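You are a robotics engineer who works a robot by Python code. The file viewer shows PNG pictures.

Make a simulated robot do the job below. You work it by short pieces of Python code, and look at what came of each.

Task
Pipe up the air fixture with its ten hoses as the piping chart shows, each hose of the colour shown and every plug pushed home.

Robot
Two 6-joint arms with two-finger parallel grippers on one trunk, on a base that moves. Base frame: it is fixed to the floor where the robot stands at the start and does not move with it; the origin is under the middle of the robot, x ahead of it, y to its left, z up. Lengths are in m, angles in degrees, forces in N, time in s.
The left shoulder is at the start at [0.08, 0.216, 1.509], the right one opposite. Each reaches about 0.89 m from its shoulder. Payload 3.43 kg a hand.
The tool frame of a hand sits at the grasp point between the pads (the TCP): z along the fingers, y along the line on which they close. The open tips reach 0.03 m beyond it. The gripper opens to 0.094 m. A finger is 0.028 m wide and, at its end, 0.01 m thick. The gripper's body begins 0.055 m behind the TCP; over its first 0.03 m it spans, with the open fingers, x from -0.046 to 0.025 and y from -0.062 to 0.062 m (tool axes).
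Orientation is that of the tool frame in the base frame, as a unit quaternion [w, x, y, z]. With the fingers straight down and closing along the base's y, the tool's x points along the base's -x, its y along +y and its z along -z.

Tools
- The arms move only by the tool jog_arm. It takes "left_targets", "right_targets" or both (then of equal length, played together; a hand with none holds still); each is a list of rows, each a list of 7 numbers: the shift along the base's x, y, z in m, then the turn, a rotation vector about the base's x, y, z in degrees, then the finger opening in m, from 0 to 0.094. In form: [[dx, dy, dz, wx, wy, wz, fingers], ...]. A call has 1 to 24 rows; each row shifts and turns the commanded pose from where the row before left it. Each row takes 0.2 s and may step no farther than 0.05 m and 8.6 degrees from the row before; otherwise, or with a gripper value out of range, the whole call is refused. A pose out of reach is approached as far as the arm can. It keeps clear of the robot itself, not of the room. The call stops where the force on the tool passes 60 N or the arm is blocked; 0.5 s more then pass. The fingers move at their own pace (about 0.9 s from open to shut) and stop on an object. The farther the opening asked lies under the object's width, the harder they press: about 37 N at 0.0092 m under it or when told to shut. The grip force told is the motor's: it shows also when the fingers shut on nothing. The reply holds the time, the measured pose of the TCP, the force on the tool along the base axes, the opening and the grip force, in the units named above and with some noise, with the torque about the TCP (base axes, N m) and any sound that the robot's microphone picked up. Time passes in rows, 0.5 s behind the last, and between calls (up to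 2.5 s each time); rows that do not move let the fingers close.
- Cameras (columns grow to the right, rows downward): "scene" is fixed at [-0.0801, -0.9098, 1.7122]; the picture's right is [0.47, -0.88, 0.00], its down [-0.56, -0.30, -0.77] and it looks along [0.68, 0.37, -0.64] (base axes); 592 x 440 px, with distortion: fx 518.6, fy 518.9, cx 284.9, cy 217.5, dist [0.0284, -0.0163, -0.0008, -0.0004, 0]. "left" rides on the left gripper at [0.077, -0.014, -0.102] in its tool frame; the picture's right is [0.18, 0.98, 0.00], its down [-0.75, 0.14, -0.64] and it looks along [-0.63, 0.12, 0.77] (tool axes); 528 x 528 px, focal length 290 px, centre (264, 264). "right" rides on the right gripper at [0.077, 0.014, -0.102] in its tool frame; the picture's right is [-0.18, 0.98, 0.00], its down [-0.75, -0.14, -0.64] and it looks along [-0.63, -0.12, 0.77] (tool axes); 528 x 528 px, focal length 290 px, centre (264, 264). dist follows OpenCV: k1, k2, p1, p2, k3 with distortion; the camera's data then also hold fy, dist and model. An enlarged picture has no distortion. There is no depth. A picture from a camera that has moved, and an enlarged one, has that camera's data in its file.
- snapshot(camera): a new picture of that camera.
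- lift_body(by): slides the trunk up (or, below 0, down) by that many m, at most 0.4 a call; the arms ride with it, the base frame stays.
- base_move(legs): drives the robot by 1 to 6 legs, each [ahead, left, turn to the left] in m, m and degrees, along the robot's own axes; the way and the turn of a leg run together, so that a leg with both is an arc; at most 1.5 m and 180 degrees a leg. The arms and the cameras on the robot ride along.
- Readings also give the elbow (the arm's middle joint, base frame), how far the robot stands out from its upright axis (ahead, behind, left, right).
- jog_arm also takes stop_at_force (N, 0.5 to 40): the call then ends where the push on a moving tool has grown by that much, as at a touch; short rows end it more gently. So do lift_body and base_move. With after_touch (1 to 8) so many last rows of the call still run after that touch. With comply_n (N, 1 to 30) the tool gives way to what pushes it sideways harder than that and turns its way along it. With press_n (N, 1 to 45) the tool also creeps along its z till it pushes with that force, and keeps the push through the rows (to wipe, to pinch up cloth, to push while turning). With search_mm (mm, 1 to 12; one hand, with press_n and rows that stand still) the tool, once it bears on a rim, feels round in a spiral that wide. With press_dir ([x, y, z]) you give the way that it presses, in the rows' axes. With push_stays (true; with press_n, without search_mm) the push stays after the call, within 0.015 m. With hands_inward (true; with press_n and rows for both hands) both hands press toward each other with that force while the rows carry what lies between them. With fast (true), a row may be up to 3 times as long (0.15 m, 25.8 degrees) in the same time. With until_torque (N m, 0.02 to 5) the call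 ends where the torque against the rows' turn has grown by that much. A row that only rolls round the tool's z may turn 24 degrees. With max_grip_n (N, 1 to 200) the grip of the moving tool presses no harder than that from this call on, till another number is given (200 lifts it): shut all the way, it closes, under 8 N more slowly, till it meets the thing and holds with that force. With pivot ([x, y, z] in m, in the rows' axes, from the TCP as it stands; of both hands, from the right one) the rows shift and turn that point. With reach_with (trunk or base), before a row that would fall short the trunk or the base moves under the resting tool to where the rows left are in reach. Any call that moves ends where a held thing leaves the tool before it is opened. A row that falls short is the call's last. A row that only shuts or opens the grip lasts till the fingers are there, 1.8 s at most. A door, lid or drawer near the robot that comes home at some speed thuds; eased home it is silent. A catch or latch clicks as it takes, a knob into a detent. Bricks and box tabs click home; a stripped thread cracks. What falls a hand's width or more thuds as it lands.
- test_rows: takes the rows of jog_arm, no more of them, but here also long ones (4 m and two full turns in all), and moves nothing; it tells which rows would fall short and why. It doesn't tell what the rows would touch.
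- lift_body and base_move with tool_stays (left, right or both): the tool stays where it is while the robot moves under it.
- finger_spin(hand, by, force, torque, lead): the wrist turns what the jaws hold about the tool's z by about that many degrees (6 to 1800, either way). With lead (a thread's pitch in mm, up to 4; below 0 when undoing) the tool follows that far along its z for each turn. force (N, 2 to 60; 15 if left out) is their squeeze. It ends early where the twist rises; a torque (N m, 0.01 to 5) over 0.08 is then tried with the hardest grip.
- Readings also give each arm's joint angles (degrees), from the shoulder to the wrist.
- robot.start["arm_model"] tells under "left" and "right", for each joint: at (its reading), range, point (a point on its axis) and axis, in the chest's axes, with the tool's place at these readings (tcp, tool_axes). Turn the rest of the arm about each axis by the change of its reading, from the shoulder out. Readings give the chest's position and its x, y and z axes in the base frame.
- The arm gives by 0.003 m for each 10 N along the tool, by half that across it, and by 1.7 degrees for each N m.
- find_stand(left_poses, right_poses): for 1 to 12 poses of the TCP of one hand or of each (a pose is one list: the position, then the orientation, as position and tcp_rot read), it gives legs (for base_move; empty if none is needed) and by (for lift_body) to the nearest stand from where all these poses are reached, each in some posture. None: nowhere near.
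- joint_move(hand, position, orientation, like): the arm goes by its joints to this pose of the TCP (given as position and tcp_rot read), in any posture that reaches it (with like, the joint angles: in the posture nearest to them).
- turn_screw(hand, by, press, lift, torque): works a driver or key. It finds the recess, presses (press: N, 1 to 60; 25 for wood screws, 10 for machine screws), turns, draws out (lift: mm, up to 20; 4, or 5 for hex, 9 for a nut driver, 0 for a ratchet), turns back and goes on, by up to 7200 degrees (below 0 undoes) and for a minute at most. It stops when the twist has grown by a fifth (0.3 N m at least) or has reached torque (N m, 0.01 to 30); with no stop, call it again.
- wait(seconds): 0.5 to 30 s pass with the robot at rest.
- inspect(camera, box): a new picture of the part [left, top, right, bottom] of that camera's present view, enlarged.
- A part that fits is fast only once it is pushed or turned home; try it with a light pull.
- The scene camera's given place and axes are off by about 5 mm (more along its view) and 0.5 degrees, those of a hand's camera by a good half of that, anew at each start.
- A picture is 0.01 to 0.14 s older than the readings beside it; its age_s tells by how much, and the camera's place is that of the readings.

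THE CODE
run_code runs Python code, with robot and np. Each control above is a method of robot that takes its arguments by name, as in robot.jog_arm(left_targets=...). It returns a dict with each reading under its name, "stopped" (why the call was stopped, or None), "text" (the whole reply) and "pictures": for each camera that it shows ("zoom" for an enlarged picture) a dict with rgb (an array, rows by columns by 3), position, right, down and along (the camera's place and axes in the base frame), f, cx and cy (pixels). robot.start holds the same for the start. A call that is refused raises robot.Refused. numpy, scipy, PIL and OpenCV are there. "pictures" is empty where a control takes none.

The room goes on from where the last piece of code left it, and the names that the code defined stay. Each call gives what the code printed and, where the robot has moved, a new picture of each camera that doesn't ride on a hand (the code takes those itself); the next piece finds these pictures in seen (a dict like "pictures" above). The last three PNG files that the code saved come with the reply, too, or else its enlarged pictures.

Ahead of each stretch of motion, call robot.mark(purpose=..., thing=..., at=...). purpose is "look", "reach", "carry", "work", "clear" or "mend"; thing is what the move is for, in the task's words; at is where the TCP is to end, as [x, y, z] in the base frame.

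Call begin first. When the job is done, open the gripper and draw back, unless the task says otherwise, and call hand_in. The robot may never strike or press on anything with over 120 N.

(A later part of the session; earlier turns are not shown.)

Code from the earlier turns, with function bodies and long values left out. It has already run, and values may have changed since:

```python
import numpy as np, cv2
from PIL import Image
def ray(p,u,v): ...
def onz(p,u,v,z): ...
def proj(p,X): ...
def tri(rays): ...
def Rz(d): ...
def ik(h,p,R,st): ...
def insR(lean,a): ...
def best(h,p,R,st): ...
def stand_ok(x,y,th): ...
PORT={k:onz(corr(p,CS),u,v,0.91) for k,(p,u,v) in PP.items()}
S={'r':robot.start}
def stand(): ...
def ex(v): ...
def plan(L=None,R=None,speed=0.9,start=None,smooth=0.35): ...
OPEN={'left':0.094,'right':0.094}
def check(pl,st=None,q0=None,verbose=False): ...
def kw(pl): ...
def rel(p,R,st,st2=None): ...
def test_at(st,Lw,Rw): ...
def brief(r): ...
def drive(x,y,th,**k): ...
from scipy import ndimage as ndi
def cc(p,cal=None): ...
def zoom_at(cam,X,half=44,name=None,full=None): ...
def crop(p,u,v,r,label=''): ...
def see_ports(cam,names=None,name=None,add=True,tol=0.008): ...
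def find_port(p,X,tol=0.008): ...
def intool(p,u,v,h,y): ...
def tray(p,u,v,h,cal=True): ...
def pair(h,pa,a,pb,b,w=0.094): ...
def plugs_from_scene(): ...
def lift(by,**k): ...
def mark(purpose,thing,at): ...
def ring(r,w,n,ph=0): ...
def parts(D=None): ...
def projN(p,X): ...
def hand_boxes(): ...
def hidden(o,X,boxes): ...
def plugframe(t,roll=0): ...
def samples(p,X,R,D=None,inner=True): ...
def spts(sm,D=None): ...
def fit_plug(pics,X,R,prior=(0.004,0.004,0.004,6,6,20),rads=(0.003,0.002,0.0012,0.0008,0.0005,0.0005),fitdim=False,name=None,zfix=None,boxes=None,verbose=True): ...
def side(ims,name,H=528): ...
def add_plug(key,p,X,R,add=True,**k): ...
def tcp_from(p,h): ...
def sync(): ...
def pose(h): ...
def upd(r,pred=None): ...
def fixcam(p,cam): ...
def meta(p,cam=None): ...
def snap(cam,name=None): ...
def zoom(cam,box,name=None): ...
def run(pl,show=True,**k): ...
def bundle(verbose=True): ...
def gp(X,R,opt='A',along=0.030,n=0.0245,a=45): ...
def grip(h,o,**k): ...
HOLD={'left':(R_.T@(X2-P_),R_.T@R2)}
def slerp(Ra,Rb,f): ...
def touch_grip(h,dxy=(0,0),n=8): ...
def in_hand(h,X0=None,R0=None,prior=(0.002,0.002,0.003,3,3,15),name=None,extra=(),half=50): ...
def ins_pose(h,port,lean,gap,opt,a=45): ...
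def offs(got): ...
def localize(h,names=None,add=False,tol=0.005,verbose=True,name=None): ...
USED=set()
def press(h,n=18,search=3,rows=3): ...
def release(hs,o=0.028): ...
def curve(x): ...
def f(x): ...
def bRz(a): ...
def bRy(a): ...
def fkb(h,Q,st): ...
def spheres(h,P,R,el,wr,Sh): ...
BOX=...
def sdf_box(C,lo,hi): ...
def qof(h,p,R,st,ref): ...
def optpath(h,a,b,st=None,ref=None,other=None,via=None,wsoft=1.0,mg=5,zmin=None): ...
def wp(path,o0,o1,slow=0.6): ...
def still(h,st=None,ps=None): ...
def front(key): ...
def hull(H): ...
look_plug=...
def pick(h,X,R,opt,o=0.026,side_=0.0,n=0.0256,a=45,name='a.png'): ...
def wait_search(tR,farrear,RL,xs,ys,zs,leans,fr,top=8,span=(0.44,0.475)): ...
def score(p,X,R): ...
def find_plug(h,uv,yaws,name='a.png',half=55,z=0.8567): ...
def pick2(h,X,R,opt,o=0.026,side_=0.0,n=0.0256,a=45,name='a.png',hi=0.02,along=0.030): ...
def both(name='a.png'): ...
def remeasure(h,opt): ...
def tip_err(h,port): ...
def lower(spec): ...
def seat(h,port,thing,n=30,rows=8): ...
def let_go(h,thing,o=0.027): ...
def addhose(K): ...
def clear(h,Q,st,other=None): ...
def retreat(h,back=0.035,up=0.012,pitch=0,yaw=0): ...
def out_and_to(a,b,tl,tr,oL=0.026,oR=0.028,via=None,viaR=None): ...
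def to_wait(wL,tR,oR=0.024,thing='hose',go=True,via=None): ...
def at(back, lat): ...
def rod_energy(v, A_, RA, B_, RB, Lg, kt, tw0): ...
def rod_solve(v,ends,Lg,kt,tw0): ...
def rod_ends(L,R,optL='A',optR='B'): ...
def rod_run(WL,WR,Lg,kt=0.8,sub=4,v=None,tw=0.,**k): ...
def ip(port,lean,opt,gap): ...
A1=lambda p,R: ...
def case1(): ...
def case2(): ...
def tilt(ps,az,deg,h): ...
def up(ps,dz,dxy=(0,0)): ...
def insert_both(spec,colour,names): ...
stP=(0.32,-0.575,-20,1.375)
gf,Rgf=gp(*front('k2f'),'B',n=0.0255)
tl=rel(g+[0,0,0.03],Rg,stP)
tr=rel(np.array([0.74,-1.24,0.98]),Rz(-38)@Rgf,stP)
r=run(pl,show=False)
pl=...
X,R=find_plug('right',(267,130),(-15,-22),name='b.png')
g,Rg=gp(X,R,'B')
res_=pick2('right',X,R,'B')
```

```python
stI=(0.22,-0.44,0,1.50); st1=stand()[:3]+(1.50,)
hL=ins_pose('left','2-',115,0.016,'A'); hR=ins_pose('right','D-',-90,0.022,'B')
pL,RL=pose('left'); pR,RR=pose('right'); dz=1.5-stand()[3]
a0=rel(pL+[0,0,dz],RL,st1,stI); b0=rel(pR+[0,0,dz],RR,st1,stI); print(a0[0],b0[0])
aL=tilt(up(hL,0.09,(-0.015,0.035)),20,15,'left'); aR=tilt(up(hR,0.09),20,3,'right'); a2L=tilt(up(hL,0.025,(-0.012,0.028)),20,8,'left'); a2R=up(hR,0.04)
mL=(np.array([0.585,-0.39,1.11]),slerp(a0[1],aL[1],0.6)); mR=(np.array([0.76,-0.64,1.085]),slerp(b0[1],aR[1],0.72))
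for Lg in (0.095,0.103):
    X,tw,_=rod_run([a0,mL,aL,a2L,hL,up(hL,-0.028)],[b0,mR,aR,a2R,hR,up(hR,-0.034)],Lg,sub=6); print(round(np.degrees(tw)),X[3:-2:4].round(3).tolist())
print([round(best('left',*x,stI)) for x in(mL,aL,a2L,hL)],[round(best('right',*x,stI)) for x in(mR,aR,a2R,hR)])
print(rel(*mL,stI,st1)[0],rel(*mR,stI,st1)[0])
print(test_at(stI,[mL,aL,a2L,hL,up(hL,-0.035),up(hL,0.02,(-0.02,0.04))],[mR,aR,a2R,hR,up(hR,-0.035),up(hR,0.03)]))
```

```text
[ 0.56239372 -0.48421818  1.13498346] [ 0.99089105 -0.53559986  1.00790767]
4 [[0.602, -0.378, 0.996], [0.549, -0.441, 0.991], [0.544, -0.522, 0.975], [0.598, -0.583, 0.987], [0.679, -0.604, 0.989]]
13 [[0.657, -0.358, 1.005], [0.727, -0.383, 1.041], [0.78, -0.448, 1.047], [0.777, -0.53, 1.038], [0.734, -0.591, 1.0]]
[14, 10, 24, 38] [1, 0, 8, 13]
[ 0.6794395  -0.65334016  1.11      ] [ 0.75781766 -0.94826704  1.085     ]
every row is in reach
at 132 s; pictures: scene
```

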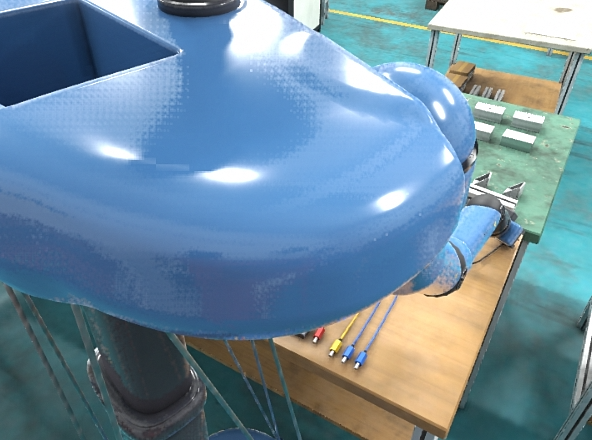

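```python
stI=(0.21,-0.47,0,1.505); st1=stand()[:3]+(1.505,); dz=1.505-stand()[3]
hR=ins_pose('right','D-',-100,0.022,'B')
a0=rel(pL+[0,0,dz],RL,st1,stI); b0=rel(pR+[0,0,dz],RR,st1,stI)
aL=tilt(up(hL,0.09,(-0.015,0.035)),20,24,'left'); aR=tilt(up(hR,0.085,(0,0.012)),20,3,'right'); a2L=tilt(up(hL,0.025,(-0.012,0.028)),20,10,'left'); a2R=up(hR,0.04,(0,0.01))
mL=(np.array([0.585,-0.40,1.11]),slerp(a0[1],aL[1],0.7)); mR=(np.array([0.76,-0.64,1.08]),slerp(b0[1],aR[1],0.72))
for Lg in (0.095,0.103):
    X,tw,_=rod_run([a0,mL,aL,a2L,hL,up(hL,-0.028)],[b0,mR,aR,a2R,hR,up(hR,-0.034)],Lg,sub=6); print(round(np.degrees(tw)),X[3:-2:4].round(3).tolist())
print([round(best('left',*x,stI)) for x in(mL,aL,a2L,hL)],[round(best('right',*x,stI)) for x in(mR,aR,a2R,hR)])
t=test_at(stI,[mL,aL,a2L,hL,up(hL,-0.035),up(hL,0.02,(-0.02,0.04))],[mR,aR,a2R,hR,up(hR,-0.035),up(hR,0.03)]); print(t)
def carry1(mL,mR,stI,thing,at,offR=(0,-0.01,0.015),offL=(0,0,0)):
    mark('carry',thing,at); lift(stI[3]-stand()[3])
    pL,RL=pose('left'); pR,RR=pose('right'); tL=rel(*mL,stI); tR_=rel(*mR,stI)
    pl=plan(L=[(pL*.5+tL[0]*.5+offL,slerp(RL,tL[1],.5),0),tL+(0,)],R=[(pR*.5+tR_[0]*.5+offR,slerp(RR,tR_[1],.45),0),tR_+(0,)]); check(pl); t=robot.test_rows(**kw(pl))['text']; print(t)
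    if 'every row' in t:
        r=run(pl,show=False)
        if not r['stopped']:
            drive(*stI[:3]); both(); zoom('scene',[150,150,390,330],'b.png')
if 'every row' in t: carry1(mL,mR,stI,'black hose',hR[0])
```

```text
19 [[0.669, -0.359, 0.996], [0.749, -0.38, 0.991], [0.803, -0.441, 0.975], [0.799, -0.522, 0.987], [0.745, -0.585, 0.989]]
21 [[0.657, -0.359, 1.005], [0.728, -0.384, 1.041], [0.78, -0.449, 1.047], [0.778, -0.531, 1.038], [0.734, -0.591, 1.0]]
[12, 2, 19, 34] [8, 11, 18, 22]
every row is in reach
t 134.3 stopped None stand [  0.32   -0.575 -20.109   1.506]
   left [0.6277, -0.7342, 1.1412] F [0.3, -0.8, -0.5] T [0.0, 0.03, -0.01] w 0.0147 g 36.7
   right [1.0102, -0.9312, 1.0133] F [0.5, -0.4, 0.1] T [0.01, 0.0, -0.02] w 0.0144 g 36.8
left 12 rows; margins [11, 11, 11, 11, 11, 12, 13, 13, 14, 15, 15, 13, 12] max jump 4 end q [  -2.  -10.    0.  128.   43. -103.  -34.]
right 12 rows; margins [18, 29, 37, 44, 43, 36, 30, 26, 21, 17, 14, 11, 8] max jump 11 end q [   5.   17.    0.   97.   26. -107.   77.]
arm gap [0.14, 0.14, 0.16, 0.17, 0.19, 0.2, 0.22, 0.24, 0.25, 0.27, 0.29, 0.3, 0.3]
every row is in reach
t 139.6 stopped None stand [ 0.208 -0.47   0.229  1.505]
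   left [0.581, -0.3985, 1.1127] F [0.0, 0.7, -0.1] T [-0.01, 0.0, 0.04] w 0.0147 g 36.8
   right [0.7582, -0.6372, 1.0833] F [0.1, -0.5, -0.2] T [0.01, -0.01, -0.04] w 0.0145 g 36.9
at 140 s; pictures: scene, a.png, b.png
```

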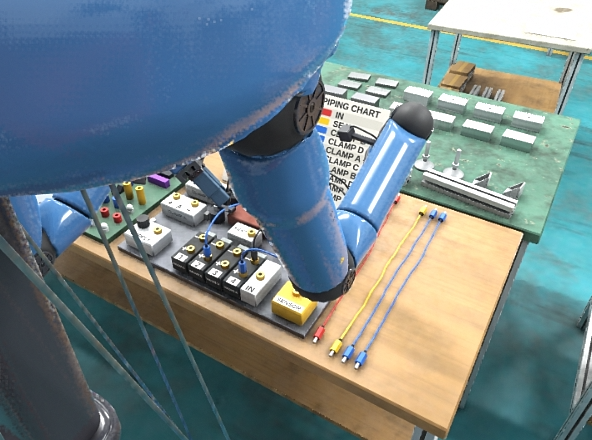

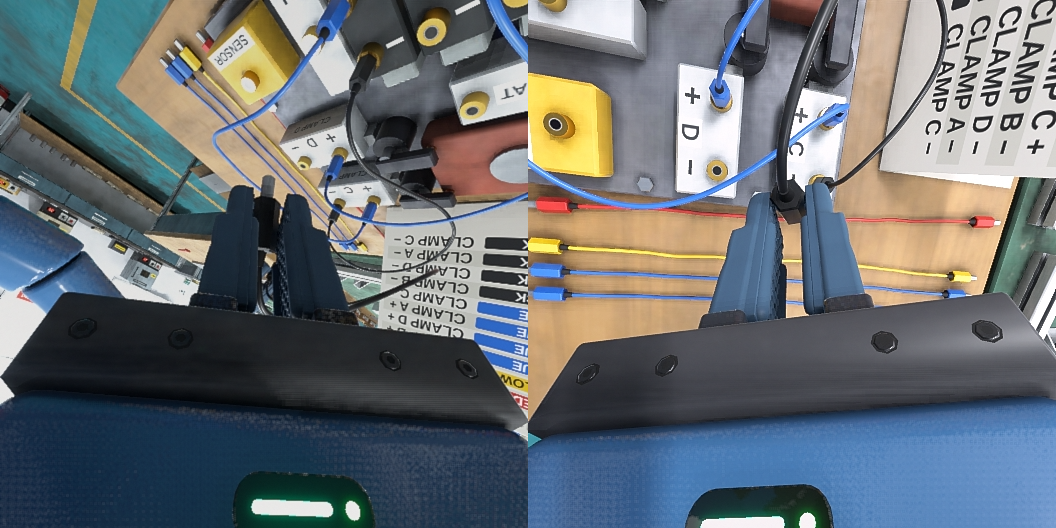

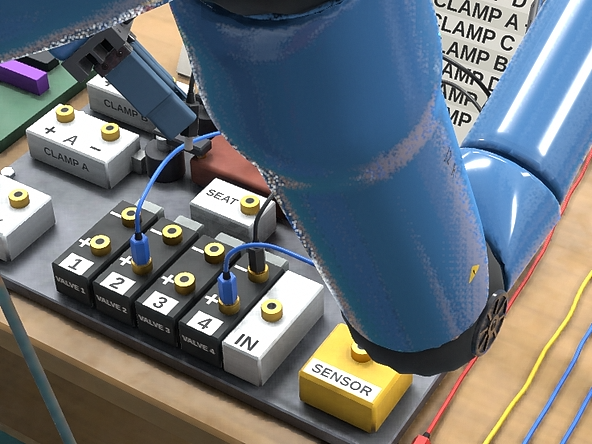

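```python
a=snap('left'); zs=zoom('scene',[150,150,390,330])
sc_pts=np.array([(139,215),(146,190),(160,167),(185,147),(220,133)],float); sc=np.vstack([np.linspace(sc_pts[i],sc_pts[i+1],20) for i in range(4)])
for uv in[(494,3),(505,28),(526,55)]:
    res_=[tri([ray(cc(a),*uv),ray(cc(zs),*q)]) for q in sc]; i=int(np.argmin([r_[1][0] for r_ in res_])); print(res_[i][0].round(3),round(res_[i][1][0],4))
```

```text
[ 0.602 -0.352  0.971] 0.0
[ 0.613 -0.349  0.975] 0.0
[ 0.631 -0.345  0.974] 0.0003
at 140 s; pictures: 1094_zoom.png
```

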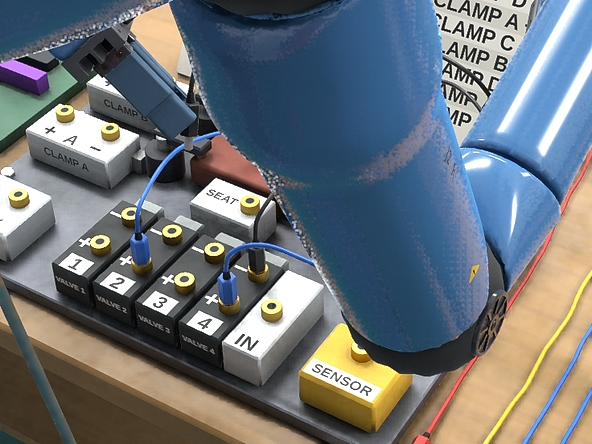

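```python
aL=tilt(up(hL,0.085,(-0.014,0.038)),20,14,'left'); a2L=tilt(up(hL,0.008,(-0.014,0.036)),20,4,'left'); a2R=up(hR,0.02,(0,0.006))
pl=plan(L=[aL+(0,),a2L+(0,0.7),hL+(0,0.4)],R=[aR+(0,),a2R+(0,0.7),hR+(0,0.4)],smooth=0.25); check(pl); t=robot.test_rows(**kw(pl))['text']; print(t)
if 'every row' in t:
    r=run(pl); both()
    remeasure('left','A'); v_=S['vis']; remeasure('right','B'); side(v_+S['vis'],'b.png'); zs=zoom('scene',[150,150,390,330],'c.png')
```

```text
left 9 rows; margins [12, 11, 10, 9, 9, 11, 17, 24, 29, 34] max jump 7 end q [ 11. -12.   0. 104.  44. -81. -79.]
right 9 rows; margins [8, 8, 8, 9, 10, 13, 16, 20, 21, 22] max jump 6 end q [ 12.   8.   0.  83.  45. -93.  90.]
arm gap [0.3, 0.3, 0.31, 0.32, 0.33, 0.34, 0.34, 0.34, 0.32, 0.31]
every row is in reach
t 142.6 stopped None stand [ 0.21  -0.472  0.212  1.504]
   left [0.6247, -0.3357, 0.9698] F [-0.2, 0.1, -0.2] T [-0.03, 0.0, -0.01] w 0.0147 g 36.6
   right [0.7109, -0.6298, 0.9749] F [0.7, -0.2, 0.6] T [0.03, -0.01, -0.03] w 0.0145 g 36.6
  > left joints allow a turn about the tool's z of: [90.0, -250.0]
  > right joints allow a turn about the tool's z of: [80.0, -260.0]
   est left [ 0.6232 -0.3351  0.97  ] err [ 1.4 -1.1 -0.7] [0.03 0.08 0.04]
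   est right [ 0.7106 -0.6291  0.976 ] err [ 0.5 -0.5 -0.8] [ 0.05  0.13 -0.04]
localize left [ 0.2 -0.6  0.5] [-0.01  0.01  0.03] {'2-': 0.5, '3-': 0.2, 'SEAT': 0.5}
fit [ 0.6341 -0.3585  0.9405] axis [-0.005  0.006 -1.   ] shift(plug axes) [0.1 0.2 0. ] [-0.4  0.1 -0.1] sd [0.05 0.31 0.1 ] [0.8 0.2 0.8] inl [(124, 0.94)] 
in tool left [ 0.0037 -0.0002  0.0389] axis [ 0.716 -0.007  0.698] u [-0.01 -1.   -0.  ]
localize right [-0.5 -0.  -0.3] [-0.01  0.04  0.05] {'3+': 0.8, '3-': 0.9, 'IN': 0.1, 'SENSOR': 0.5}
fit [ 0.7143 -0.6051  0.9457] axis [-0.    -0.006 -1.   ] shift(plug axes) [0.1 0.1 0. ] [-0.3  0.2 -0. ] sd [0.1  0.13 0.47] [0.3 0.2 0.7] inl [(87, 0.98)] 
in tool right [-0.0037  0.0002  0.0386] axis [-0.707  0.009  0.707] u [0.02 1.   0.  ]
at 143 s; pictures: scene, a.png, b.png, c.png
```

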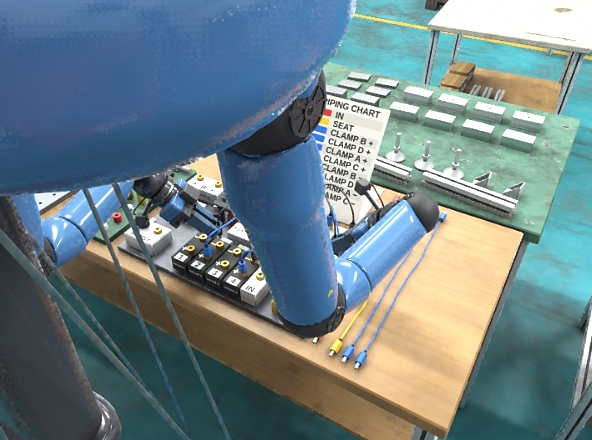

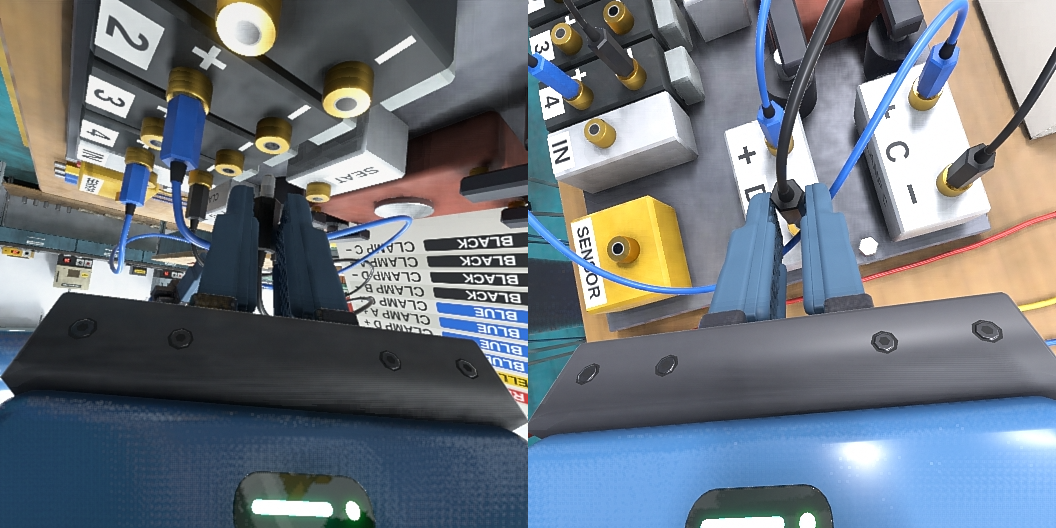

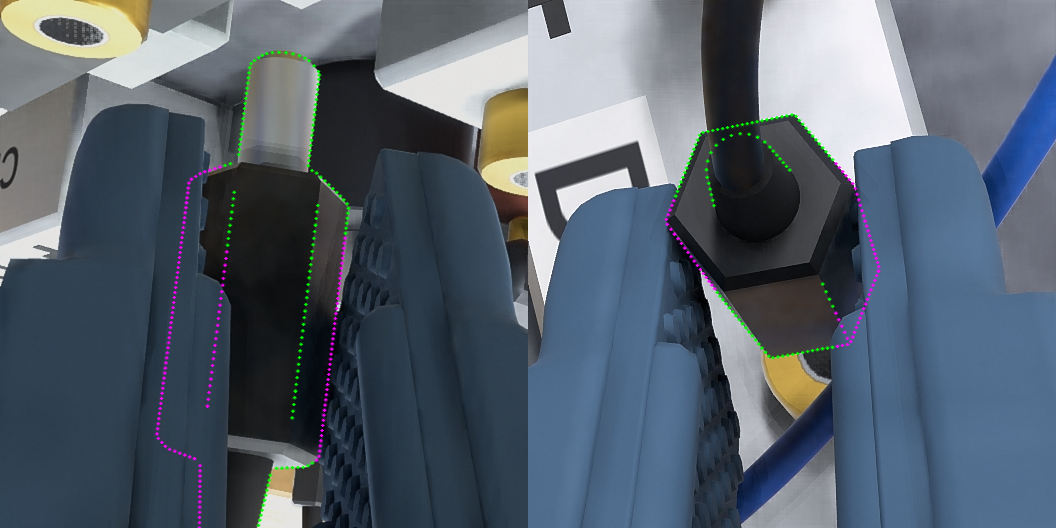

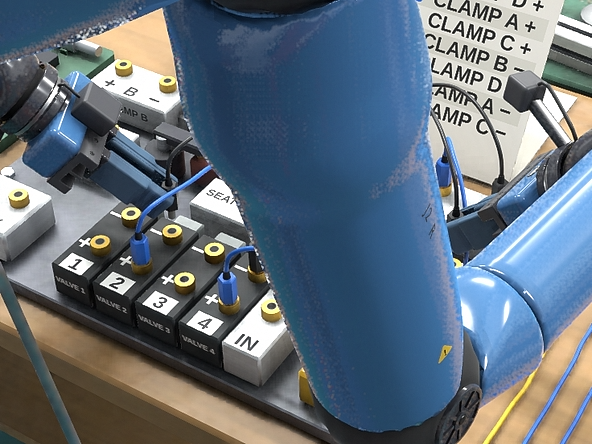

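```python
p=zoom('right',[225,160,335,270],'a.png'); c=cc(p)
hsv=cv2.cvtColor(p['rgb'],cv2.COLOR_RGB2HSV).astype(int); m=(hsv[...,0]>103)&(hsv[...,0]<122)&(hsv[...,1]>150)
dt=ndi.distance_transform_edt(m); Image.fromarray((m*255).astype(np.uint8)).save('b.png')
lab,n=ndi.label(m)
P_,R_=pose('right'); F=P_+R_@HOLD['right'][0]
for i in range(1,n+1):
    yy,xx=np.nonzero((lab==i)&(dt>=ndi.maximum_filter(dt,5)-0.4)&(dt>10))
    for j in range(0,len(xx),max(1,len(xx)//4)):
        u,v,w=xx[j]+.5,yy[j]+.5,2*dt[yy[j],xx[j]]-0.5; o,d=ray(c,u,v); Q=o+d*(0.004*c['f']/w)/(d@c['along']); print(i,u,v,round(w,1),((Q-F)*1e3).round(1))
q=zoom_at('left',F,half=44,name='c.png')
```

```text
1 474.5 0.5 41.5 [33.1  9.2 16.2]
1 451.5 42.5 38.9 [31.3  9.3  7.4]
1 428.5 80.5 38.3 [28.2  7.   5.3]
1 408.5 113.5 36.7 [25.9  6.5 -1. ]
1 386.5 146.5 36.2 [22.8  4.4 -2.9]
83 217.5 374.5 21.1 [  -9.4    6.8 -110.1]
83 196.5 399.5 20.8 [ -15.1    4.4 -114.5]
83 186.5 408.5 20.8 [ -17.4    3.3 -114.4]
83 172.5 420.5 23.6 [-17.4  -3.4 -82.7]
83 156.5 433.5 25.0 [-19.1  -6.8 -69.7]
at 143 s; pictures: a.png, b.png, c.png
```

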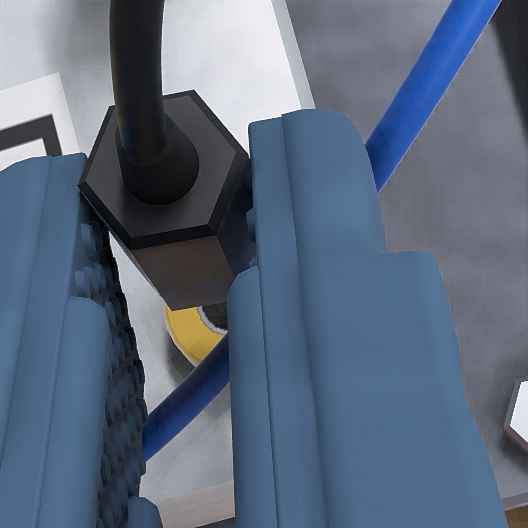

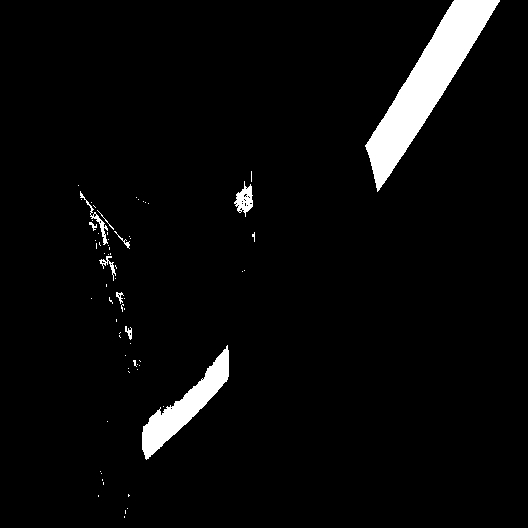

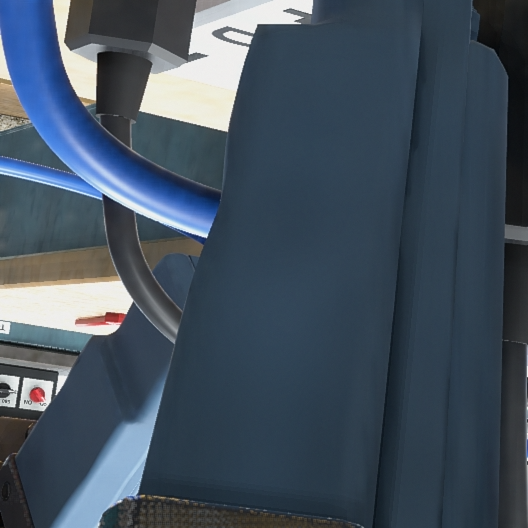

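```python
for dz in(-0.003,-0.007,-0.012):
    pts=[((onz(c,u,v,F[2]+dz)-F)*1e3)[:2] for u,v in[(378,162),(228,356),(200,388),(150,436)]]
    print(dz,np.round(pts,1).tolist(),[round(float(np.linalg.norm(x)),1) for x in pts])
print(((onz(c,207,303,F[2])-F)*1e3).round(1), proj(c,F), proj(c,PORT['D-']))
```

```text
-0.003 [[21.4, 3.1], [-1.0, -12.1], [-5.1, -14.5], [-12.0, -17.8]] [21.6, 12.1, 15.3, 21.5]
-0.007 [[21.7, 4.3], [-1.2, -11.3], [-5.4, -13.7], [-12.5, -17.1]] [22.2, 11.3, 14.7, 21.2]
-0.012 [[22.2, 5.8], [-1.5, -10.2], [-5.8, -12.8], [-13.1, -16.3]] [23.0, 10.4, 14.0, 20.9]
[-1.3 -6.3  0. ] [200.3708591  245.49838751] [231.53495162 303.71702847]
at 143 s; pictures: none, as the robot has not moved
```

```python
pR,RR=pose('right'); hR=ins_pose('right','D-',-100,0.016,'B')
mark('mend','black hose plug clear of the blue hose',hR[0])
pl=plan(R=[(pR+[0,0,0.075],RR,0),(hR[0]+[-0.012,0.028,0.078],hR[1],0),(hR[0]+[-0.012,0.028,0.004],hR[1],0,0.8),(hR[0],hR[1],0,0.4)],smooth=0.2); check(pl); t=robot.test_rows(**kw(pl))['text']; print(t)
if 'every row' in t:
    r=run(pl); b=snap('right'); p=zoom('right',[225,160,335,270]); side([b['rgb'],p['rgb']],'a.png')
```

```text
right 6 rows; margins [22, 17, 15, 18, 22, 23, 23] max jump 8 end q [ 12.   8.   0.  82.  45. -92.  89.]
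every row is in reach
t 144.3 stopped None stand [ 0.21  -0.472  0.218  1.504]
   left [0.6249, -0.3359, 0.9697] F [-0.2, 0.9, -0.1] T [0.02, 0.0, 0.0] w 0.0147 g 36.8
   right [0.7106, -0.6292, 0.9681] F [-0.4, -0.3, 0.9] T [0.0, 0.02, 0.0] w 0.0145 g 36.9
  > right joints allow a turn about the tool's z of: [80.0, -260.0]
   est right [ 0.7104 -0.6289  0.9704] err [ 0.3 -0.1 -0.3] [-0.01 -0.07 -0.06]
at 145 s; pictures: scene, a.png
```

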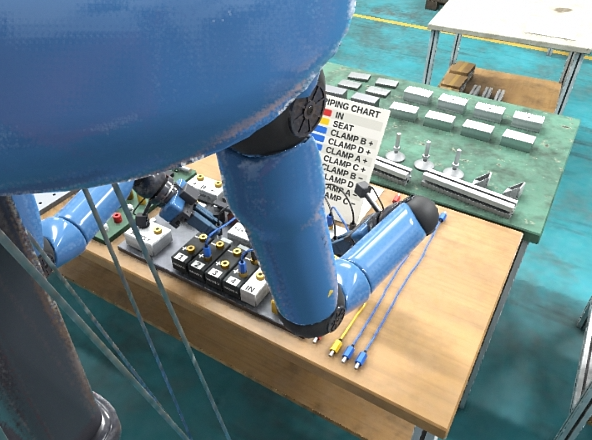

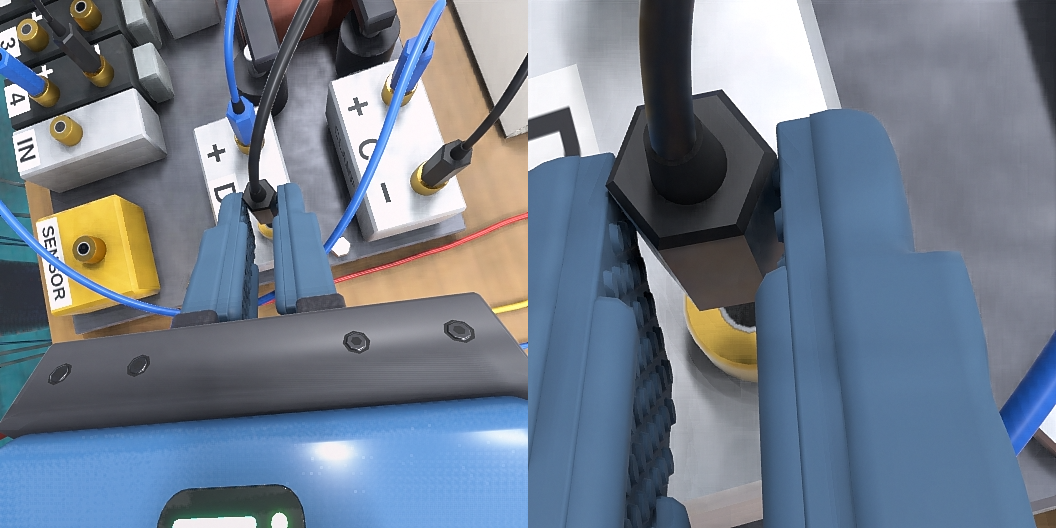

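```python
localize('left'); localize('right')
print(insert_both({'left':('2-',115,'A'),'right':('D-',-100,'B')},'black',{'left':'valve 2-','right':'clamp D-'})); a,b=both()
```

```text
localize left [-0.1  0.   0.2] [0.   0.01 0.02] {'2-': 0.3, '3-': 0.2, 'SEAT': 0.4}
localize right [ 0.2 -0.2 -0.2] [0.02 0.01 0.04] {'3+': 0.5, '3-': 0.3, 'IN': 0.3, 'SENSOR': 0.4}
t 145.5 stopped None stand [ 0.21  -0.472  0.212  1.504]
   left [0.6234, -0.3341, 0.9558] F [-0.6, -0.2, 0.1] T [0.0, 0.0, 0.0] w 0.0147 g 36.9
   right [0.7102, -0.631, 0.9564] F [0.2, 0.8, -0.3] T [0.0, 0.02, 0.04] w 0.0145 g 36.8
  > left joints allow a turn about the tool's z of: [90.0, -250.0]
  > right joints allow a turn about the tool's z of: [80.0, -260.0]
   est left [ 0.6221 -0.3338  0.9563] err [ 0.2  0.2 -0.2] [-0.01  0.03  0.05]
   est right [ 0.7103 -0.6293  0.9567] err [ 0.1 -0.5 -0. ] [ 0.   -0.09 -0.03]
left no ports seen
tip err [0.2 0.2 1.8]
t 147.3 stopped None stand [ 0.207 -0.474  0.212  1.505]
   left [0.6228, -0.3331, 0.9406] F [-2.6, -0.3, 28.6] T [-0.61, -0.15, -0.1] w 0.0147 g 37.1
   right [0.7076, -0.6283, 0.9555] F [-0.2, 0.9, 0.2] T [-0.02, 0.0, 0.01] w 0.0145 g 36.8
  > left joints allow a turn about the tool's z of: [80.0, -250.0]
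  > heard: snap
front-port [ 1.1  0.  -0.8] SNAP
t 148.7 stopped None stand [ 0.21  -0.472  0.218  1.505]
   left [0.6198, -0.3322, 0.9421] F [1.2, 0.6, -0.2] T [-0.02, -0.04, -0.01] w 0.0277 g 0.1
   right [0.7098, -0.6292, 0.9574] F [-0.5, -0.9, -0.1] T [0.02, 0.0, 0.0] w 0.0144 g 36.1
  > left joints allow a turn about the tool's z of: [80.0, -250.0]
localize right [-0.8 -0.1  0. ] [0.05 0.01 0.07] {'3+': 0.3, 'IN': 0.3, 'SENSOR': 0.3}
tip err [ 0.  -0.3  2.7]
t 150.5 stopped None stand [ 0.206 -0.469  0.218  1.505]
   left [0.6176, -0.3303, 0.9427] F [-0.3, -0.2, 0.5] T [0.0, 0.02, 0.0] w 0.0277 g 0.0
   right [0.7126, -0.6312, 0.9413] F [-2.7, 2.3, 30.6] T [0.67, -0.04, 0.06] w 0.0145 g 36.6
  > right joints allow a turn about the tool's z of: [90.0, -250.0]
  > heard: snap
front-port [ 2.3 -0.4  0.2] SNAP
t 151.8 stopped None stand [ 0.21  -0.47   0.212  1.505]
   left [0.6201, -0.3306, 0.9422] F [0.0, -0.4, 0.1] T [0.05, 0.02, 0.0] w 0.0277 g 0.0
   right [0.7107, -0.6312, 0.9409] F [0.2, 0.6, 0.4] T [-0.01, -0.03, -0.03] w 0.0273 g 0.1
  > right joints allow a turn about the tool's z of: [80.0, -250.0]
True
at 152 s; pictures: scene, a.png
```

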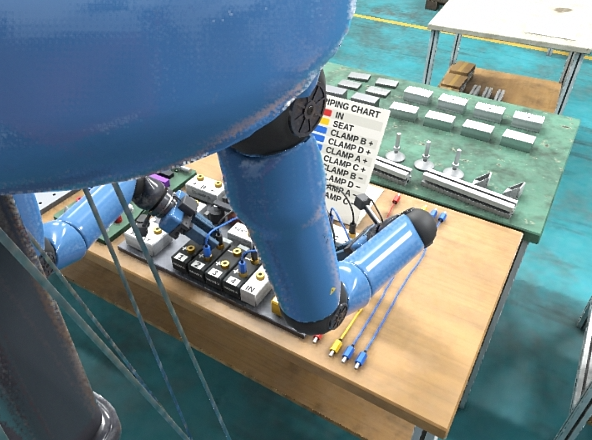

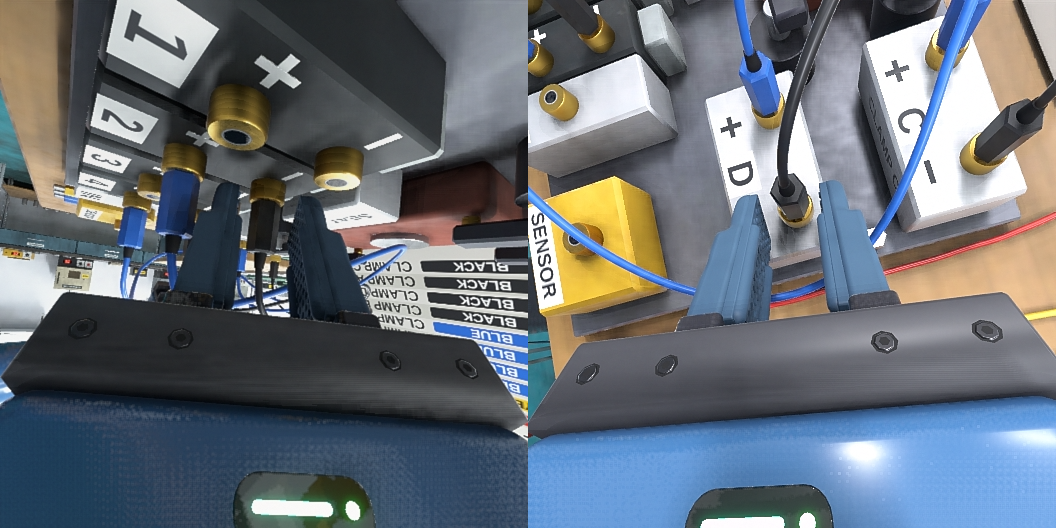

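```python
addhose([[.633,-.357,.948],[.66,-.358,1.005],[.735,-.382,1.035],[.79,-.446,1.04],[.785,-.528,1.03],[.738,-.59,.998],[.714,-.604,.948]])
g,Rg=gp(*front('yeln'),n=0.0255); gf,Rgf=gp(*front('yelf'),'B',n=0.0255)
for st in[(0.32,-0.565,-5,1.47),(0.32,-0.565,-8,1.46),(0.32,-0.55,-5,1.46),(0.31,-0.57,-3,1.46),(0.33,-0.55,-5,1.47)]:
    print(st,round(best('left',g,Rg,st)),round(best('left',g+[0,0,.03],Rg,st)),round(best('right',gf,Rgf,st)),round(best('right',gf,Rz(-12)@Rgf,st)),ik('right',gf,Rz(-12)@Rgf,st)[0][2].round(2))
stP=(0.32,-0.565,-5,1.47)
tl=rel(g+[0,0,0.03],Rg,stP); tr=rel(np.array([0.84,-1.02,0.99]),Rz(-20)@Rgf,stP); print(tl[0],tr[0])
```

```text
(0.32, -0.565, -5, 1.47) 7 2 7 -4 [ 0.64 -0.73  1.22]
Traceback (most recent call last):
  File "code103", line 4, in <module>
    print(st,round(best('left',g,Rg,st)),round(best('left',g+[0,0,.03],Rg,st)),round(best('right',gf,Rgf,st)),round(best('right',gf,Rz(-12)@Rgf,st)),ik('right',gf,Rz(-12)@Rgf,st)[0][2].round(2))
                                                                                                                                                     ~~~~~~~~~~~~~~~~~~~~~~~~~~~~~^^^
IndexError: list index out of range
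at 152 s; pictures: none, as the robot has not moved
```

```python
def stand_search(posesL,posesR,xs,ys,ths,zs,top=6):
    out=[]
    for x in xs:
      for y in ys:
        for th in ths:
          if not stand_ok(x,y,th): continue
          for z in zs:
            st=(x,y,th,z); m=[best('left',*p,st) for p in posesL]
            if m and min(m)<0: continue
            m+=[best('right',*p,st) for p in posesR]; out.append((min(m),st,m))
    out.sort(key=lambda t:-t[0])
    for o in out[:top]: print(round(o[0],1),np.round(o[1],3),np.round(o[2]))
    return out
o=stand_search([(g,Rg),(g+[0,0,.03],Rg)],[(gf,Rgf),(gf,Rz(-14)@Rgf)],(0.31,0.33,0.35),np.arange(-0.42,-0.6,-0.02),range(-12,7,3),np.arange(1.5,1.38,-0.015),top=10)
```

```text
12.7 [ 0.35  -0.5   -3.     1.485] [13. 13. 23. 19.]
12.3 [ 0.35 -0.46 -9.    1.47] [12. 14. 19. 16.]
12.1 [ 0.35  -0.5   -6.     1.485] [18. 12. 18. 13.]
11.8 [ 0.35 -0.48 -6.    1.47] [16. 12. 24. 21.]
11.8 [ 0.35  -0.46  -6.     1.455] [14. 12. 29. 27.]
11.8 [ 0.35 -0.54  3.    1.5 ] [12. 12. 25. 21.]
11.5 [ 0.35  -0.42  -9.     1.425] [13. 12. 32. 31.]
11.4 [ 0.35  -0.52   3.     1.485] [11. 11. 31. 28.]
11.2 [ 0.35 -0.48 -9.    1.47] [17. 11. 19. 15.]
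11.2 [ 0.35 -0.54  0.    1.5 ] [17. 11. 20. 15.]
at 152 s; pictures: none, as the robot has not moved
```

```python
stP=(0.345,-0.53,-1.5,1.487); print([round(best('left',*p,stP)) for p in[(g,Rg),(g+[0,0,.03],Rg)]],[round(best('right',*p,stP)) for p in[(gf,Rgf),(gf,Rz(-14)@Rgf)]])
tl=rel(g+[0,0,0.03],Rg,stP); tr=rel(np.array([0.86,-1.0,1.0]),Rz(-20)@Rgf,stP); print(tl[0],tr[0])
```

```text
[16, 10] [22, 17]
[ 0.42182589 -0.62895948  0.9303    ] [ 0.73911159 -0.92490434  1.0181    ]
at 152 s; pictures: none, as the robot has not moved
```

```python
pl=out_and_to(retreat('left',0.05,-0.008,pitch=6),retreat('right',0.025,0.06),tl,tr,oL=0.022,via=[(0.45,[0.52,-0.42,1.02],0.04)])
```

```text
right clear: hard 0.077 soft -0.011 trunk 0.097 other 1.000 mid [[0.71, -0.7, 1.01], [0.72, -0.74, 1.01], [0.73, -0.79, 1.01], [0.73, -0.84, 1.01], [0.73, -0.88, 1.01]]
left clear: hard 0.034 soft 0.012 trunk 0.025 other 0.076 mid [[0.54, -0.34, 0.99], [0.51, -0.39, 1.01], [0.5, -0.45, 1.0], [0.47, -0.51, 0.97], [0.45, -0.57, 0.95]]
left 18 rows; margins [38, 34, 31, 28, 26, 23, 20, 17, 13, 10, 8, 6, 5, 5, 5, 6, 7, 8, 10] max jump 12 end q [ -54.   22.    0.   56.   35. -105.   53.]
right 18 rows; margins [27, 22, 18, 15, 14, 14, 14, 15, 17, 19, 22, 26, 30, 34, 40, 45, 47, 48, 48] max jump 7 end q [ 31.   1.   0.  99.   8. -56. -11.]
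arm gap [0.31, 0.33, 0.35, 0.37, 0.38, 0.4, 0.41, 0.4, 0.38, 0.35, 0.33, 0.3, 0.28, 0.26, 0.24, 0.23, 0.22, 0.21, 0.2]
every row is in reach
[[ 0.62  -0.331  0.941  0.711 -0.631  0.941]
 [ 0.607 -0.31   0.96   0.709 -0.645  0.994]
 [ 0.568 -0.319  0.977  0.711 -0.672  1.015]
 [ 0.528 -0.35   0.994  0.716 -0.711  1.012]
 [ 0.513 -0.396  1.005  0.72  -0.75   1.009]
 [ 0.499 -0.45   0.997  0.725 -0.789  1.007]
 [ 0.479 -0.501  0.976  0.729 -0.829  1.008]
 [ 0.458 -0.552  0.954  0.733 -0.867  1.01 ]
 [ 0.438 -0.598  0.938  0.737 -0.901  1.014]
 [ 0.422 -0.629  0.93   0.739 -0.925  1.018]]
at 152 s; pictures: scene
```

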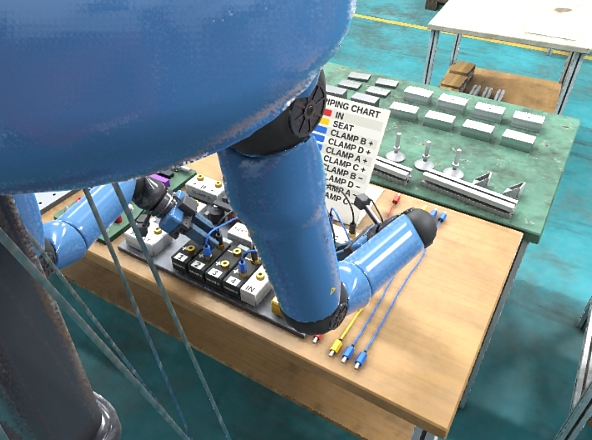

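```python
BOX0=list(BOX)
def refresh(): BOX[:]=BOX0+[(PORT[k]-[.008,.008,0],PORT[k]+[.008,.008,.037]) for k in USED]
refresh()
pl=out_and_to(retreat('left',0.07,-0.015,pitch=6),retreat('right',0.025,0.06),tl,tr,oL=0.022,via=[(0.45,[0.51,-0.40,1.02],0.04)])
if S['ok']:
    mark('reach','yellow hose',g); r=run(pl,show=False)
    if not r['stopped']:
        zs=zoom('scene',[150,150,390,330],'c.png')
        drive(*stP[:3]); lift(stP[3]-stand()[3])
        X,R=look_plug('left',*front('yeln')); print(pose('left')[0],g); w1=snap('left','b.png')
```

```text
right clear: hard 0.059 soft -0.011 trunk 0.097 other 1.000 mid [[0.71, -0.7, 1.01], [0.72, -0.74, 1.01], [0.73, -0.79, 1.01], [0.73, -0.84, 1.01], [0.73, -0.88, 1.01]]
left clear: hard 0.025 soft 0.011 trunk 0.026 other 0.076 mid [[0.54, -0.34, 1.01], [0.51, -0.38, 1.02], [0.5, -0.44, 1.0], [0.47, -0.5, 0.97], [0.45, -0.57, 0.94]]
left 18 rows; margins [38, 33, 29, 26, 23, 20, 17, 14, 12, 9, 7, 6, 5, 5, 5, 6, 7, 8, 10] max jump 12 end q [ -54.   22.    0.   56.   35. -105.   53.]
right 18 rows; margins [27, 22, 18, 15, 14, 14, 14, 15, 17, 19, 22, 26, 30, 34, 40, 45, 47, 48, 48] max jump 7 end q [ 31.   1.   0.  99.   8. -56. -11.]
arm gap [0.31, 0.34, 0.36, 0.38, 0.38, 0.39, 0.4, 0.39, 0.38, 0.36, 0.34, 0.32, 0.29, 0.27, 0.25, 0.23, 0.22, 0.21, 0.2]
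every row is in reach
[[ 0.62  -0.331  0.941  0.711 -0.631  0.941]
 [ 0.603 -0.302  0.966  0.709 -0.645  0.994]
 [ 0.568 -0.316  0.995  0.711 -0.672  1.015]
 [ 0.53  -0.353  1.018  0.716 -0.711  1.012]
 [ 0.511 -0.39   1.018  0.72  -0.75   1.009]
 [ 0.497 -0.435  1.     0.725 -0.789  1.007]
 [ 0.479 -0.488  0.975  0.729 -0.829  1.008]
 [ 0.459 -0.543  0.952  0.733 -0.867  1.01 ]
 [ 0.439 -0.594  0.936  0.737 -0.901  1.014]
 [ 0.422 -0.629  0.93   0.739 -0.925  1.018]]
t 154.9 stopped stopped in row 10 (right hand): the force on the tool passed its limit at 66 N (the readings are from after the stop); the commanded pose is now the measured one stand [ 0.206 -0.462  0.481  1.505]
   left [0.5113, -0.3786, 1.0198] F [-0.9, 0.5, -0.4] T [0.01, -0.01, 0.0] w 0.0243 g 0.1
   right [0.7063, -0.7043, 1.0016] F [-5.8, 24.4, -1.9] T [0.92, 0.23, -0.36] w 0.0277 g 0.2
  > left joints allow a turn about the tool's z of: [140.0, -190.0]
  > right joints allow a turn about the tool's z of: [110.0, -230.0]
  > stops so far: 1, the hardest at 66 N
  > stopped in row 10 (right hand): the force on the tool passed its limit at 66 N (the readings are from after the stop); the commanded pose is now the measured one
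   est left [ 0.5105 -0.3782  1.0182] err [ 88.7 250.8  87.9] [-37.75 -48.74 -32.29]
   est right [ 0.707  -0.7036  1.0016] err [-32.1 221.3 -16.5] [ 61.25  33.18 -37.77]
at 155 s; hardest force stop 66 N; pictures: scene
```

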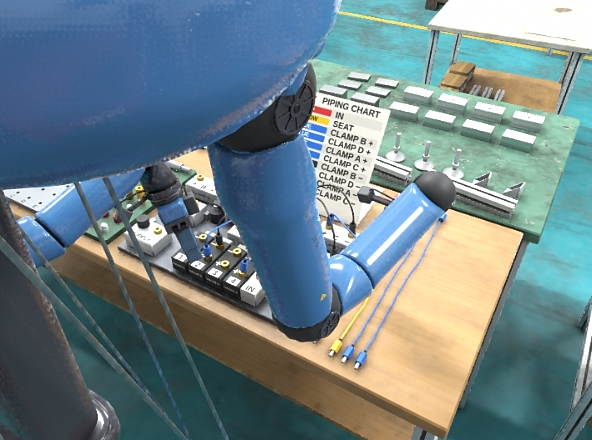

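```python
a,b=both(); zs=zoom('scene',[290,150,450,270],'b.png'); print(pose('right')[1].round(2))
```

```text
[[-0.33  0.93  0.17]
 [ 0.87  0.23  0.43]
 [ 0.36  0.29 -0.89]]
at 155 s; pictures: a.png, b.png
```

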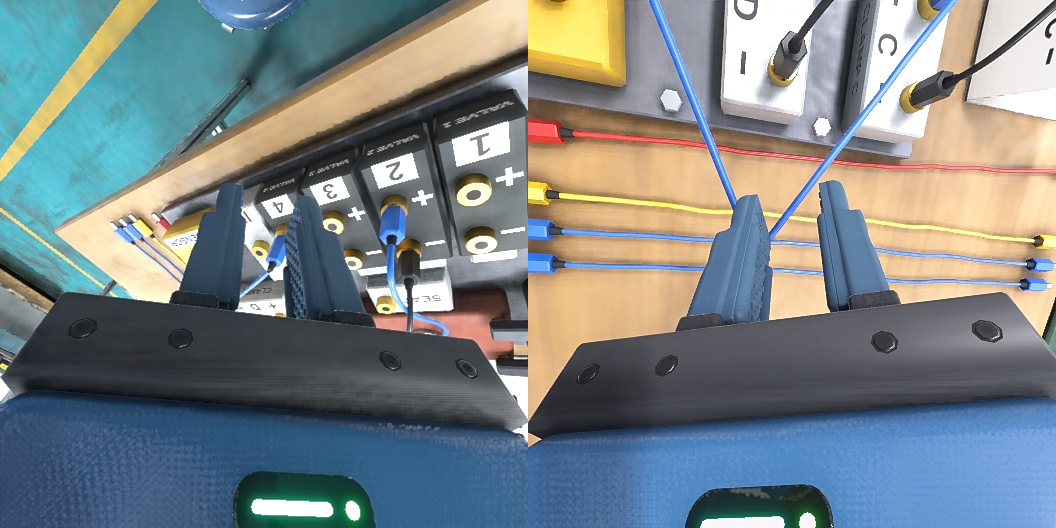

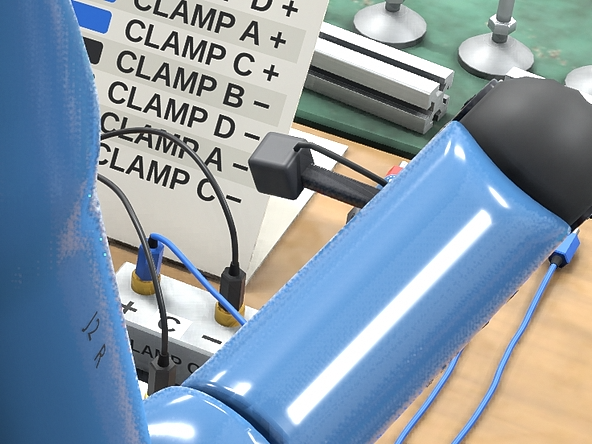

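```python
pR,RR=pose('right'); OPEN['right']=0.027; OPEN['left']=0.024
e=pR+[0.0,0.055,0.085]; mark('mend','blue hose hooked on the finger',e)
pl=plan(R=[(pR+[-0.003,0.04,0.005],RR,0.027,0.4),(e,RR,0.027,0.5)]); check(pl); t=robot.test_rows(**kw(pl))['text']; print(t)
if 'every row' in t:
    r=run(pl); a,b=both()
    z_=[zoom_at('right',PORT['C+']+[0,0,.01],half=44),zoom_at('scene',PORT['4+']+[0,0,.01],half=25),zoom_at('scene',PORT['C+']+[0,0,.01],half=25)]; side([p['rgb'] for p in z_ if p],'b.png',400)
```

```text
right 6 rows; margins [16, 17, 17, 15, 12, 9, 6] max jump 3 end q [   9.    9.    0.  109.   29. -109.   75.]
every row is in reach
t 156.6 stopped None stand [ 0.209 -0.47   0.504  1.506]
   left [0.5099, -0.382, 1.0184] F [-0.4, -0.3, 0.4] T [-0.01, 0.0, 0.0] w 0.0243 g 0.0
   right [0.711, -0.6598, 1.087] F [-0.2, 0.3, 0.6] T [-0.01, 0.03, -0.03] w 0.0274 g 0.1
  > right joints allow a turn about the tool's z of: [90.0, -240.0]
  > stops so far: 1, the hardest at 66 N
   est right [ 0.7105 -0.6598  1.0868] err [  3.5 -11.2   0.2] [-2.07 -0.72  0.21]
at 157 s; pictures: scene, a.png, b.png
```

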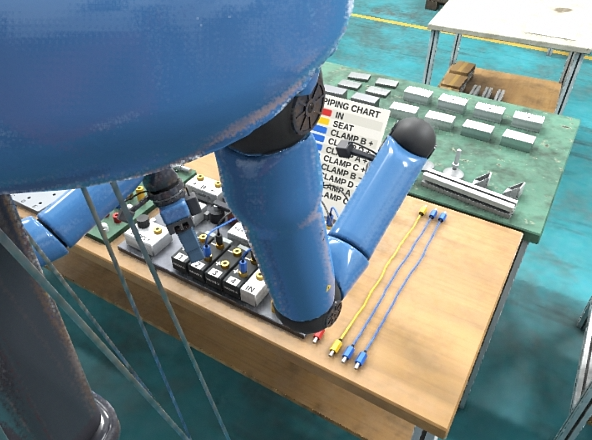

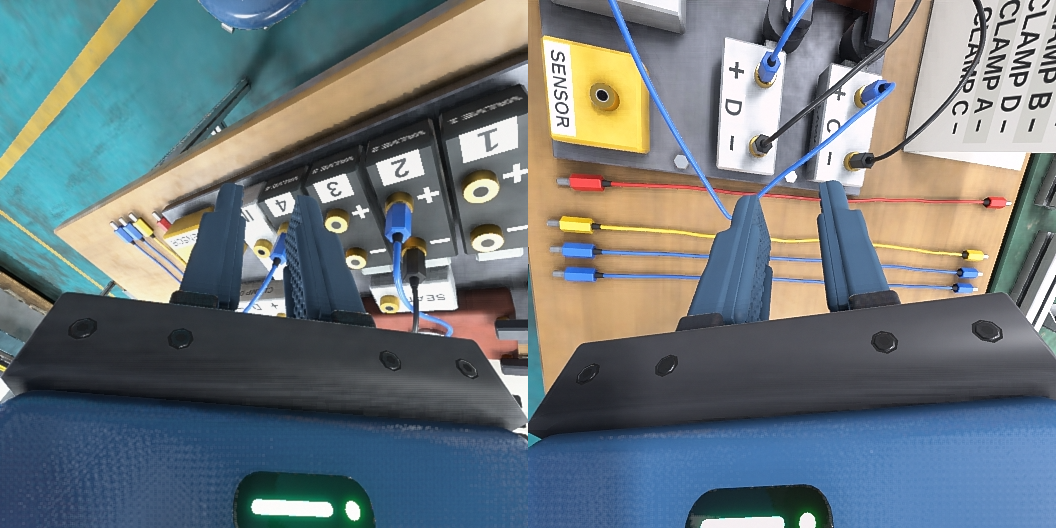

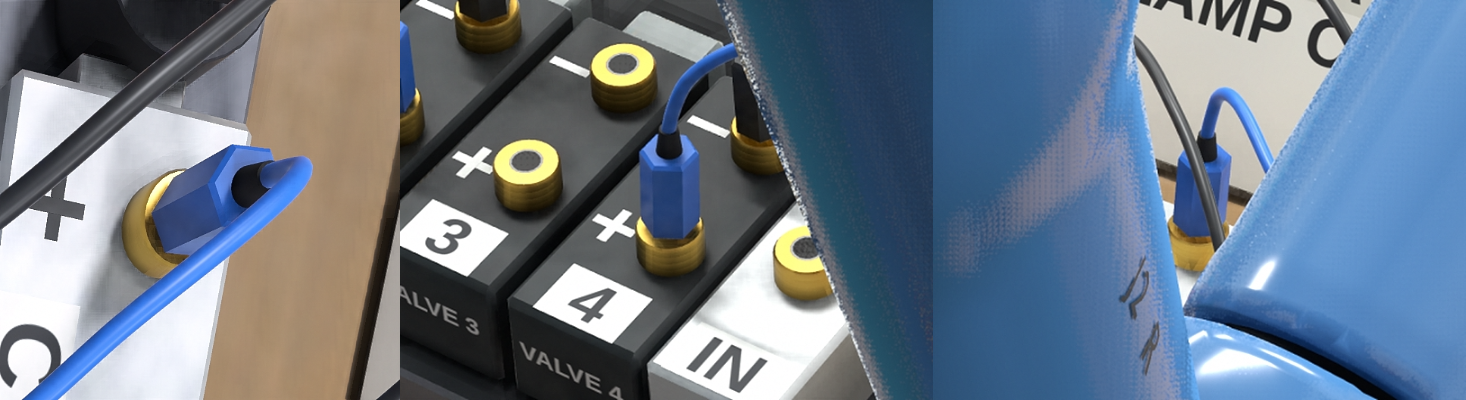

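```python
gl=see_ports('left',names=['1+','1-','3+','3-','SEAT','IN'],add=False); offs(gl); gr=see_ports('right',names=['SENSOR','IN'],add=False); offs(gr)
gs=see_ports('scene',names=['3+','3-','SUPPLY','IN','A+','B+'],add=False); offs(gs)
p=zoom('right',[150,130,290,270],'a.png'); q=zoom('left',[150,230,300,330],'b.png'); c=cc(p)
hsv=cv2.cvtColor(p['rgb'],cv2.COLOR_RGB2HSV).astype(int); m=(hsv[...,0]>100)&(hsv[...,0]<122)&(hsv[...,1]>130)&(hsv[...,2]>150); dt=ndi.distance_transform_edt(m)
for v in(20,100,180,240,290):
    for sl in(slice(0,250),slice(300,528)):
        u=dt[v,sl].argmax()+sl.start; w=2*dt[v,u]
        if w>8: o,d=ray(c,u,v); print(u,v,round(w,1),(o+d*(0.004*c['f']/w)/(d@c['along'])).round(3))
```

```text
1+ [-0.4  1. ]; 1- [-0.3  1.1]; 3+ [-0.3  0.9]; SEAT [-0.2  0.9]; IN [-0.2  0.7]; 
SENSOR [ 1.4 -0.8]; 
3+ [-0.2 -0.1]; SUPPLY [0.1 0.1]; B+ [ 0.1 -0.1]; 
38 100 18.9 [ 0.656 -0.621  0.941]
499 100 17.9 [ 0.754 -0.612  0.951]
86 180 17.9 [ 0.665 -0.636  0.935]
394 180 17.0 [ 0.734 -0.631  0.937]
122 240 16.1 [ 0.672 -0.651  0.912]
326 240 15.6 [ 0.722 -0.647  0.915]
157 290 10.0 [ 0.68  -0.68   0.744]
at 157 s; pictures: a.png, b.png
```

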